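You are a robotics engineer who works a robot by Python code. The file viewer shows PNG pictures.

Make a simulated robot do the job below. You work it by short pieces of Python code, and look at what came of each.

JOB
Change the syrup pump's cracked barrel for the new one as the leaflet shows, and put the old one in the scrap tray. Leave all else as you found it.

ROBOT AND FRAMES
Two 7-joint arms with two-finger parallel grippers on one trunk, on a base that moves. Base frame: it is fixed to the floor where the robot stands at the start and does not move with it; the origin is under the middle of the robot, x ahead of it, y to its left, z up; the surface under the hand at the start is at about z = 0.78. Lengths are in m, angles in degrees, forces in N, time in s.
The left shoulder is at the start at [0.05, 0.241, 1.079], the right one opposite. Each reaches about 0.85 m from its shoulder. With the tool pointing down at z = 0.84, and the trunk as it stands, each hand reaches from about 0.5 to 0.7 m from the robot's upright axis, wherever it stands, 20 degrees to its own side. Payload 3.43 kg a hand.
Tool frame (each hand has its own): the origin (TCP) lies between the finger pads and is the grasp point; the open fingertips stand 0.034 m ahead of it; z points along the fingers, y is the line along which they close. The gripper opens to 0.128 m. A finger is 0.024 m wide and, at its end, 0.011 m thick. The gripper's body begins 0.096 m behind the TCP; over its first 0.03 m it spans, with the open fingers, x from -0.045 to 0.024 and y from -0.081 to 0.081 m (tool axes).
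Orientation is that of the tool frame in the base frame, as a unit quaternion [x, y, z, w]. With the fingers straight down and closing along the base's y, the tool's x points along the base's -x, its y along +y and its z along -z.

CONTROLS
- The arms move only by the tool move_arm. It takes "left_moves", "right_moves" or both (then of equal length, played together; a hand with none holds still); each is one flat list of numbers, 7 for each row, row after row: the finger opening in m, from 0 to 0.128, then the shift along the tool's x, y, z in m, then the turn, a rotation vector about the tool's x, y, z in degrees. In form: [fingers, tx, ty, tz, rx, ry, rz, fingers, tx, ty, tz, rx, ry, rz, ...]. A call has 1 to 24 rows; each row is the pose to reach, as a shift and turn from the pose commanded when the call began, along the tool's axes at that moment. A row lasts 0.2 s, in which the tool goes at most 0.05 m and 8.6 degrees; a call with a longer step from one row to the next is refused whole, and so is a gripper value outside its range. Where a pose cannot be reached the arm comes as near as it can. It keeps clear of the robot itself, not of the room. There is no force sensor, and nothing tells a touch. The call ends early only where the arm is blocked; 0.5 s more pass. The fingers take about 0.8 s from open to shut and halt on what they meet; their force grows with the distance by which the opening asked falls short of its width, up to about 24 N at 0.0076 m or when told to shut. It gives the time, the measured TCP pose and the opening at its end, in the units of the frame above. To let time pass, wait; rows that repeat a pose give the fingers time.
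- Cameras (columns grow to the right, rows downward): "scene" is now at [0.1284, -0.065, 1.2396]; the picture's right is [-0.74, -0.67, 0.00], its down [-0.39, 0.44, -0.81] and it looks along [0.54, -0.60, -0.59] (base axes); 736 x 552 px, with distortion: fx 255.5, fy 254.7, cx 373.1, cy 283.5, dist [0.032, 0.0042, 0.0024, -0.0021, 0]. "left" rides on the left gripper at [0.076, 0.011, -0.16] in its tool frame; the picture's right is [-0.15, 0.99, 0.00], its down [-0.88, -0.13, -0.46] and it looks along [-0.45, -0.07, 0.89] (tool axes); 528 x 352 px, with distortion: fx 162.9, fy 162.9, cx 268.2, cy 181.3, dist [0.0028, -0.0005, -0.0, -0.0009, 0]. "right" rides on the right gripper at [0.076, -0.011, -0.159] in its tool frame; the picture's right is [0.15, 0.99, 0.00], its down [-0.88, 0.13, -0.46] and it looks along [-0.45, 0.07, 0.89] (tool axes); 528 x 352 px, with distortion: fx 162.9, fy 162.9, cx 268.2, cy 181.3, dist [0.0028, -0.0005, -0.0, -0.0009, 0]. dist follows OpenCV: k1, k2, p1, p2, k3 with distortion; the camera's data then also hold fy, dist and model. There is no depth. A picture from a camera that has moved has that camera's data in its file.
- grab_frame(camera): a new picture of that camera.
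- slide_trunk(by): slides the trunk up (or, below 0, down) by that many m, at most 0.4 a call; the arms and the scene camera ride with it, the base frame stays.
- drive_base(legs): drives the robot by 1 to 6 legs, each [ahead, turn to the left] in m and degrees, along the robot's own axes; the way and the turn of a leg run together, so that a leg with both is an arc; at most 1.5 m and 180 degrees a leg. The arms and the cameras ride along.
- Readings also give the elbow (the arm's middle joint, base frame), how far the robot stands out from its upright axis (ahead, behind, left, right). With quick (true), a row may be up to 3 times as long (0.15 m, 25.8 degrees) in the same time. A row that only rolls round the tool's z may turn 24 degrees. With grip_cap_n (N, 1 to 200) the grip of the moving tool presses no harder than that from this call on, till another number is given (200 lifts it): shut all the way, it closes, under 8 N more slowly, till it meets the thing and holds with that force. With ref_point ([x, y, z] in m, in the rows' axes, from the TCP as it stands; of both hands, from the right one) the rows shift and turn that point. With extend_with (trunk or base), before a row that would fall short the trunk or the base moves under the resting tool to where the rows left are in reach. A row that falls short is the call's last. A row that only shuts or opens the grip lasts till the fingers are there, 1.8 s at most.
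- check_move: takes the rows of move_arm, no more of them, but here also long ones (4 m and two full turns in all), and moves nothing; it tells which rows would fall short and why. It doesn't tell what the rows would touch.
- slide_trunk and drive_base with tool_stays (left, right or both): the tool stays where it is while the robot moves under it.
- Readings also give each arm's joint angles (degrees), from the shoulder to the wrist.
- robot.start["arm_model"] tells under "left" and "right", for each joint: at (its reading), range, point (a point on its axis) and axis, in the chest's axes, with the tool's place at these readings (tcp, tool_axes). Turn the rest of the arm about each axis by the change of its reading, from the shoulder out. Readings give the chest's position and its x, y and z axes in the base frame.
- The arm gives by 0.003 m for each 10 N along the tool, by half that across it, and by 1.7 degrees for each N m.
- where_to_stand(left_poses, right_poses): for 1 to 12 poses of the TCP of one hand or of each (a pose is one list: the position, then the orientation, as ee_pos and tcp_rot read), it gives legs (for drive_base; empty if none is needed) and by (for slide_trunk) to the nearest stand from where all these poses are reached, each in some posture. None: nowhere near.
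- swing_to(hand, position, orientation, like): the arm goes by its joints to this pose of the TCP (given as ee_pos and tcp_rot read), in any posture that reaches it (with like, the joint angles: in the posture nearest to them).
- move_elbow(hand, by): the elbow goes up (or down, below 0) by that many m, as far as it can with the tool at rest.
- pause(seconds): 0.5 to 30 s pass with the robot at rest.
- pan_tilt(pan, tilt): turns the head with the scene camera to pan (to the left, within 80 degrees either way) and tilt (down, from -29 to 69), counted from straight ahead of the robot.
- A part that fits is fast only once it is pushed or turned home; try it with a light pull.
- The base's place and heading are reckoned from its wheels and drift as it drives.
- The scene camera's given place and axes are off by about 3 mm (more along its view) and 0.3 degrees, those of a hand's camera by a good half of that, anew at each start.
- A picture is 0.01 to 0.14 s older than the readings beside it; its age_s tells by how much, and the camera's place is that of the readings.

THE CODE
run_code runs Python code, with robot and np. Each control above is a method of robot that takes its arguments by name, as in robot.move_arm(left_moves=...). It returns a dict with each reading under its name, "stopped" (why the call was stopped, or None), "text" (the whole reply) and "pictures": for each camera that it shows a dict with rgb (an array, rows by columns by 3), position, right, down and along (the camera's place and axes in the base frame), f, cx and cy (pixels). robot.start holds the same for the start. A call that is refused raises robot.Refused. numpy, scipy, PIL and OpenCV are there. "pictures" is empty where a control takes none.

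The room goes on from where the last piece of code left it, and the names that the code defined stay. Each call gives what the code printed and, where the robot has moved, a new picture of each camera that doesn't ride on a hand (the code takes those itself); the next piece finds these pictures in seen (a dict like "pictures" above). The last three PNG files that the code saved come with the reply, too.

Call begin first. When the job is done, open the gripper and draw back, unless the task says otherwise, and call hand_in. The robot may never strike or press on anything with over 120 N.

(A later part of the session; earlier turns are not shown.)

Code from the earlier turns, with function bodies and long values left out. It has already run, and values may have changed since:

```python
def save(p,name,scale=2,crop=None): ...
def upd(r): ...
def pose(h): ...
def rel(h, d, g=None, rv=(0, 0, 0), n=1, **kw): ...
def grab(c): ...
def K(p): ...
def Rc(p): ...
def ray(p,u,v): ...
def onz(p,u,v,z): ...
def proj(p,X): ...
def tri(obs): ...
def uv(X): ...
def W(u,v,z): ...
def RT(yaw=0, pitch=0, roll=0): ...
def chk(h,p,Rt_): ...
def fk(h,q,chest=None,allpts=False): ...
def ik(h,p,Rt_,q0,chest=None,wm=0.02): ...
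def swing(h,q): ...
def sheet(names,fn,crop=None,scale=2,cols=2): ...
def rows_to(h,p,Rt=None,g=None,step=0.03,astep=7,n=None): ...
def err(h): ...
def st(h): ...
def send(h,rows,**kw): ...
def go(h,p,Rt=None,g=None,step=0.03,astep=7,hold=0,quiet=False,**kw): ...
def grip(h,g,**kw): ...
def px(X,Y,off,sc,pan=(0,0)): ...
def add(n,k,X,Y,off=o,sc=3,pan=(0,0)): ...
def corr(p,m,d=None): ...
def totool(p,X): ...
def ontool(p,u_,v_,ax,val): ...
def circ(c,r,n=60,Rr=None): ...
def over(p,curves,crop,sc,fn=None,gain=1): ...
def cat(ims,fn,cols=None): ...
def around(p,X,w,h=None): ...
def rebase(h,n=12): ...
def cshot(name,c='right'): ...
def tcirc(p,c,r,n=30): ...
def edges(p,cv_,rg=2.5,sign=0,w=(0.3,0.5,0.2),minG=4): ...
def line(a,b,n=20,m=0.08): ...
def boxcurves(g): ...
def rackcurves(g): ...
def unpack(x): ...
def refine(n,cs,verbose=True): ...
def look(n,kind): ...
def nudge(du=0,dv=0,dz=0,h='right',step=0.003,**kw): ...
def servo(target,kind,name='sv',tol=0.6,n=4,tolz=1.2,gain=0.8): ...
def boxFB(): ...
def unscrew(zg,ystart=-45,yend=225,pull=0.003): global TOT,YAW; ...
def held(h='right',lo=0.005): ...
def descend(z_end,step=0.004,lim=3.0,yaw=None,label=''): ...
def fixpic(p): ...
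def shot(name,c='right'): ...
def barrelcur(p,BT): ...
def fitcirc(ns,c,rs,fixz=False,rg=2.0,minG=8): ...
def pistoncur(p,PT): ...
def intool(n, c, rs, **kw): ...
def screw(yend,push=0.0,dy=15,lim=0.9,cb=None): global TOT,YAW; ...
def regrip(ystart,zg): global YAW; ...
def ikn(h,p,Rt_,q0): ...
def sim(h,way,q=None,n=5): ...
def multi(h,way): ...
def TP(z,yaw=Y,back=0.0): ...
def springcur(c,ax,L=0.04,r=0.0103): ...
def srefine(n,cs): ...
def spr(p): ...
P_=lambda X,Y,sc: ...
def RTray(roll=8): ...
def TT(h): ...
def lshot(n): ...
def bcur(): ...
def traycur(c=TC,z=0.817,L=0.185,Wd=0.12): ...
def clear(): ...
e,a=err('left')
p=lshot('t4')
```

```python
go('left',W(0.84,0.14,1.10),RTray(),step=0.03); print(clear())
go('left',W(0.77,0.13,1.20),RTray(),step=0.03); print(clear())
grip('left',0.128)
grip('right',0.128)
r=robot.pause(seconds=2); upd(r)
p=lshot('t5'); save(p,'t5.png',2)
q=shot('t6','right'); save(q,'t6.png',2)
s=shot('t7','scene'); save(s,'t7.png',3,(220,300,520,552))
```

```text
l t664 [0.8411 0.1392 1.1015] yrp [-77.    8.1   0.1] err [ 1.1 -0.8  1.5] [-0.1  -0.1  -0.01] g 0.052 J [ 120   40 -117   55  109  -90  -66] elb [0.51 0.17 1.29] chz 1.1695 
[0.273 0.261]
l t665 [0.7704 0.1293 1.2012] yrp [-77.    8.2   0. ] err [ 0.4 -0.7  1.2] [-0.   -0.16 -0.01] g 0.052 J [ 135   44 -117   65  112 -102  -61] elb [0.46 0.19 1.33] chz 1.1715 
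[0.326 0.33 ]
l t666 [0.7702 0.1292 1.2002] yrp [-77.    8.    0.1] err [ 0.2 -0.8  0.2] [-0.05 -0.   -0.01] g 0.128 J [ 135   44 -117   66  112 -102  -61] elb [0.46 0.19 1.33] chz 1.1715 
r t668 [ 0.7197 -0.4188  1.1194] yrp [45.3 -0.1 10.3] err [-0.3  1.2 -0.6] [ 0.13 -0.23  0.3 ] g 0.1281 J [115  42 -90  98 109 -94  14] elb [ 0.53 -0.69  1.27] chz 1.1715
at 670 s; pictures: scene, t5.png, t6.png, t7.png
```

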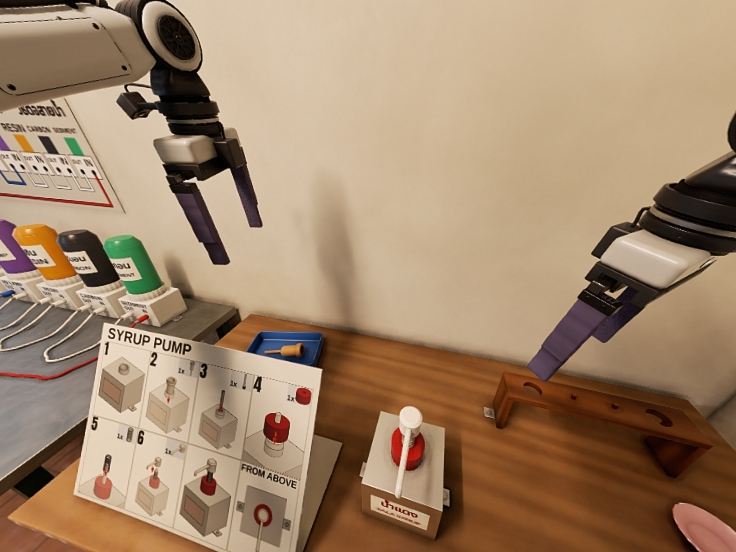

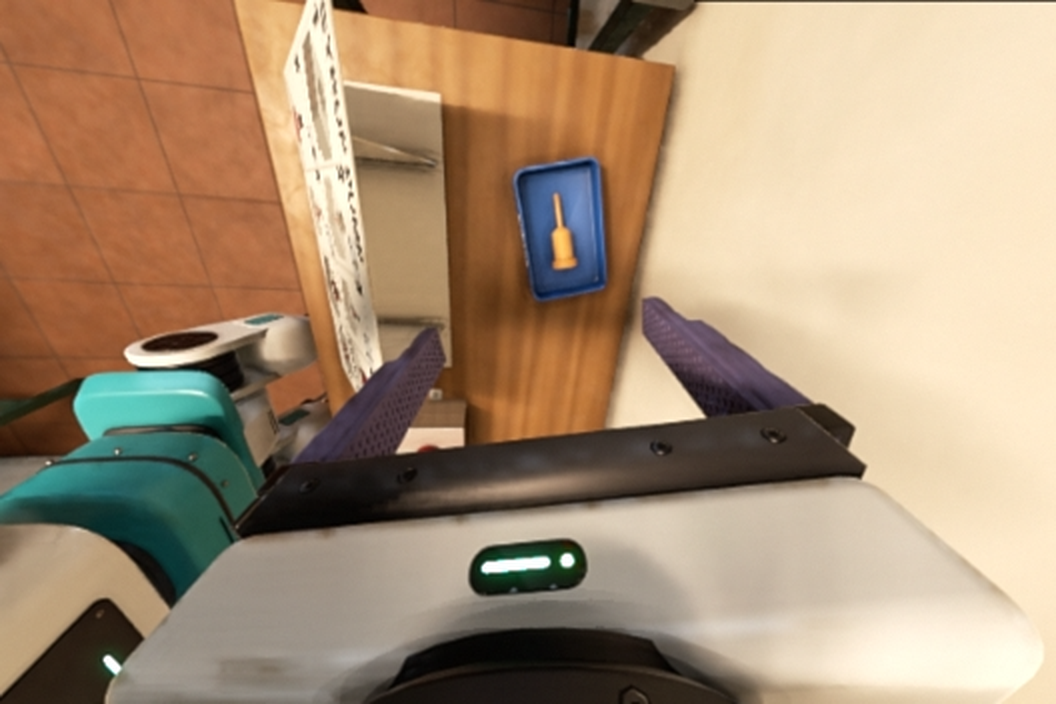

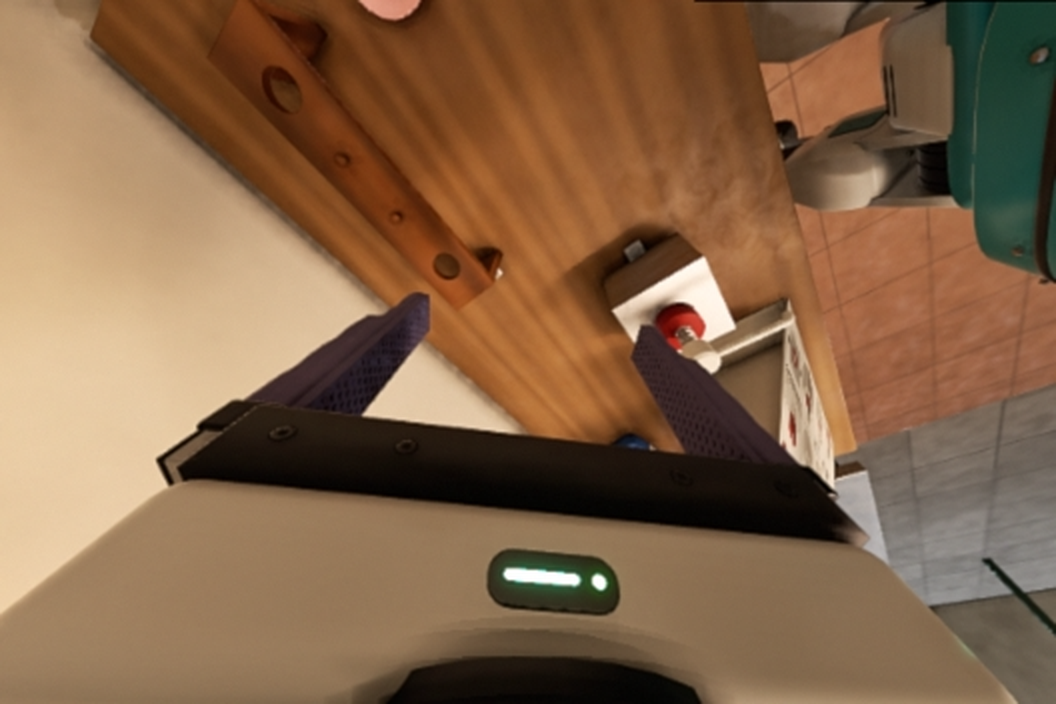

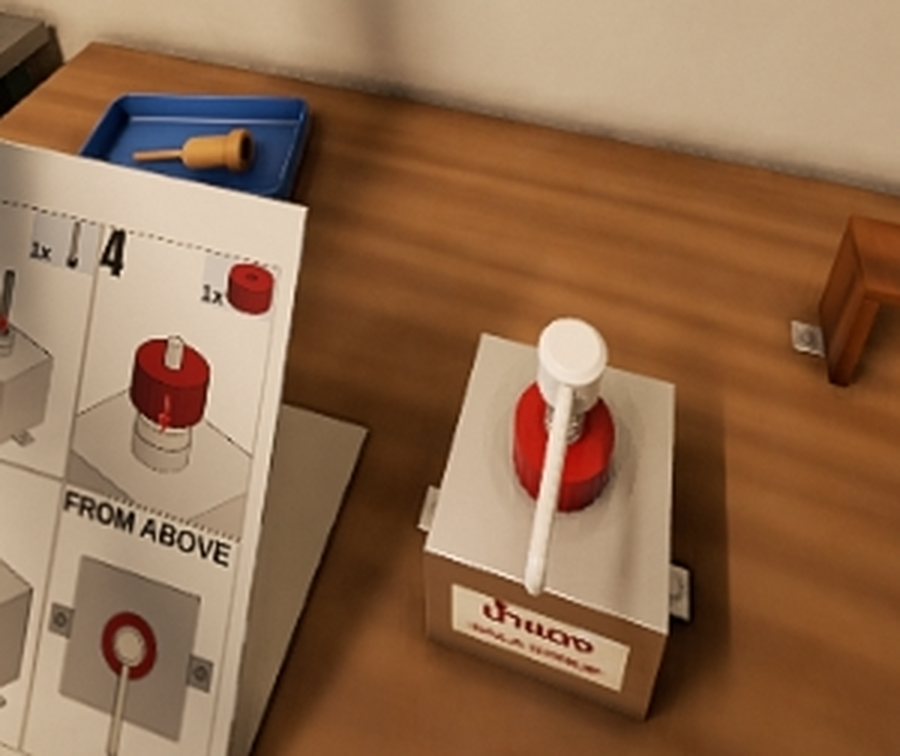

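Request:
hand_in()

```text
Handed in.
```

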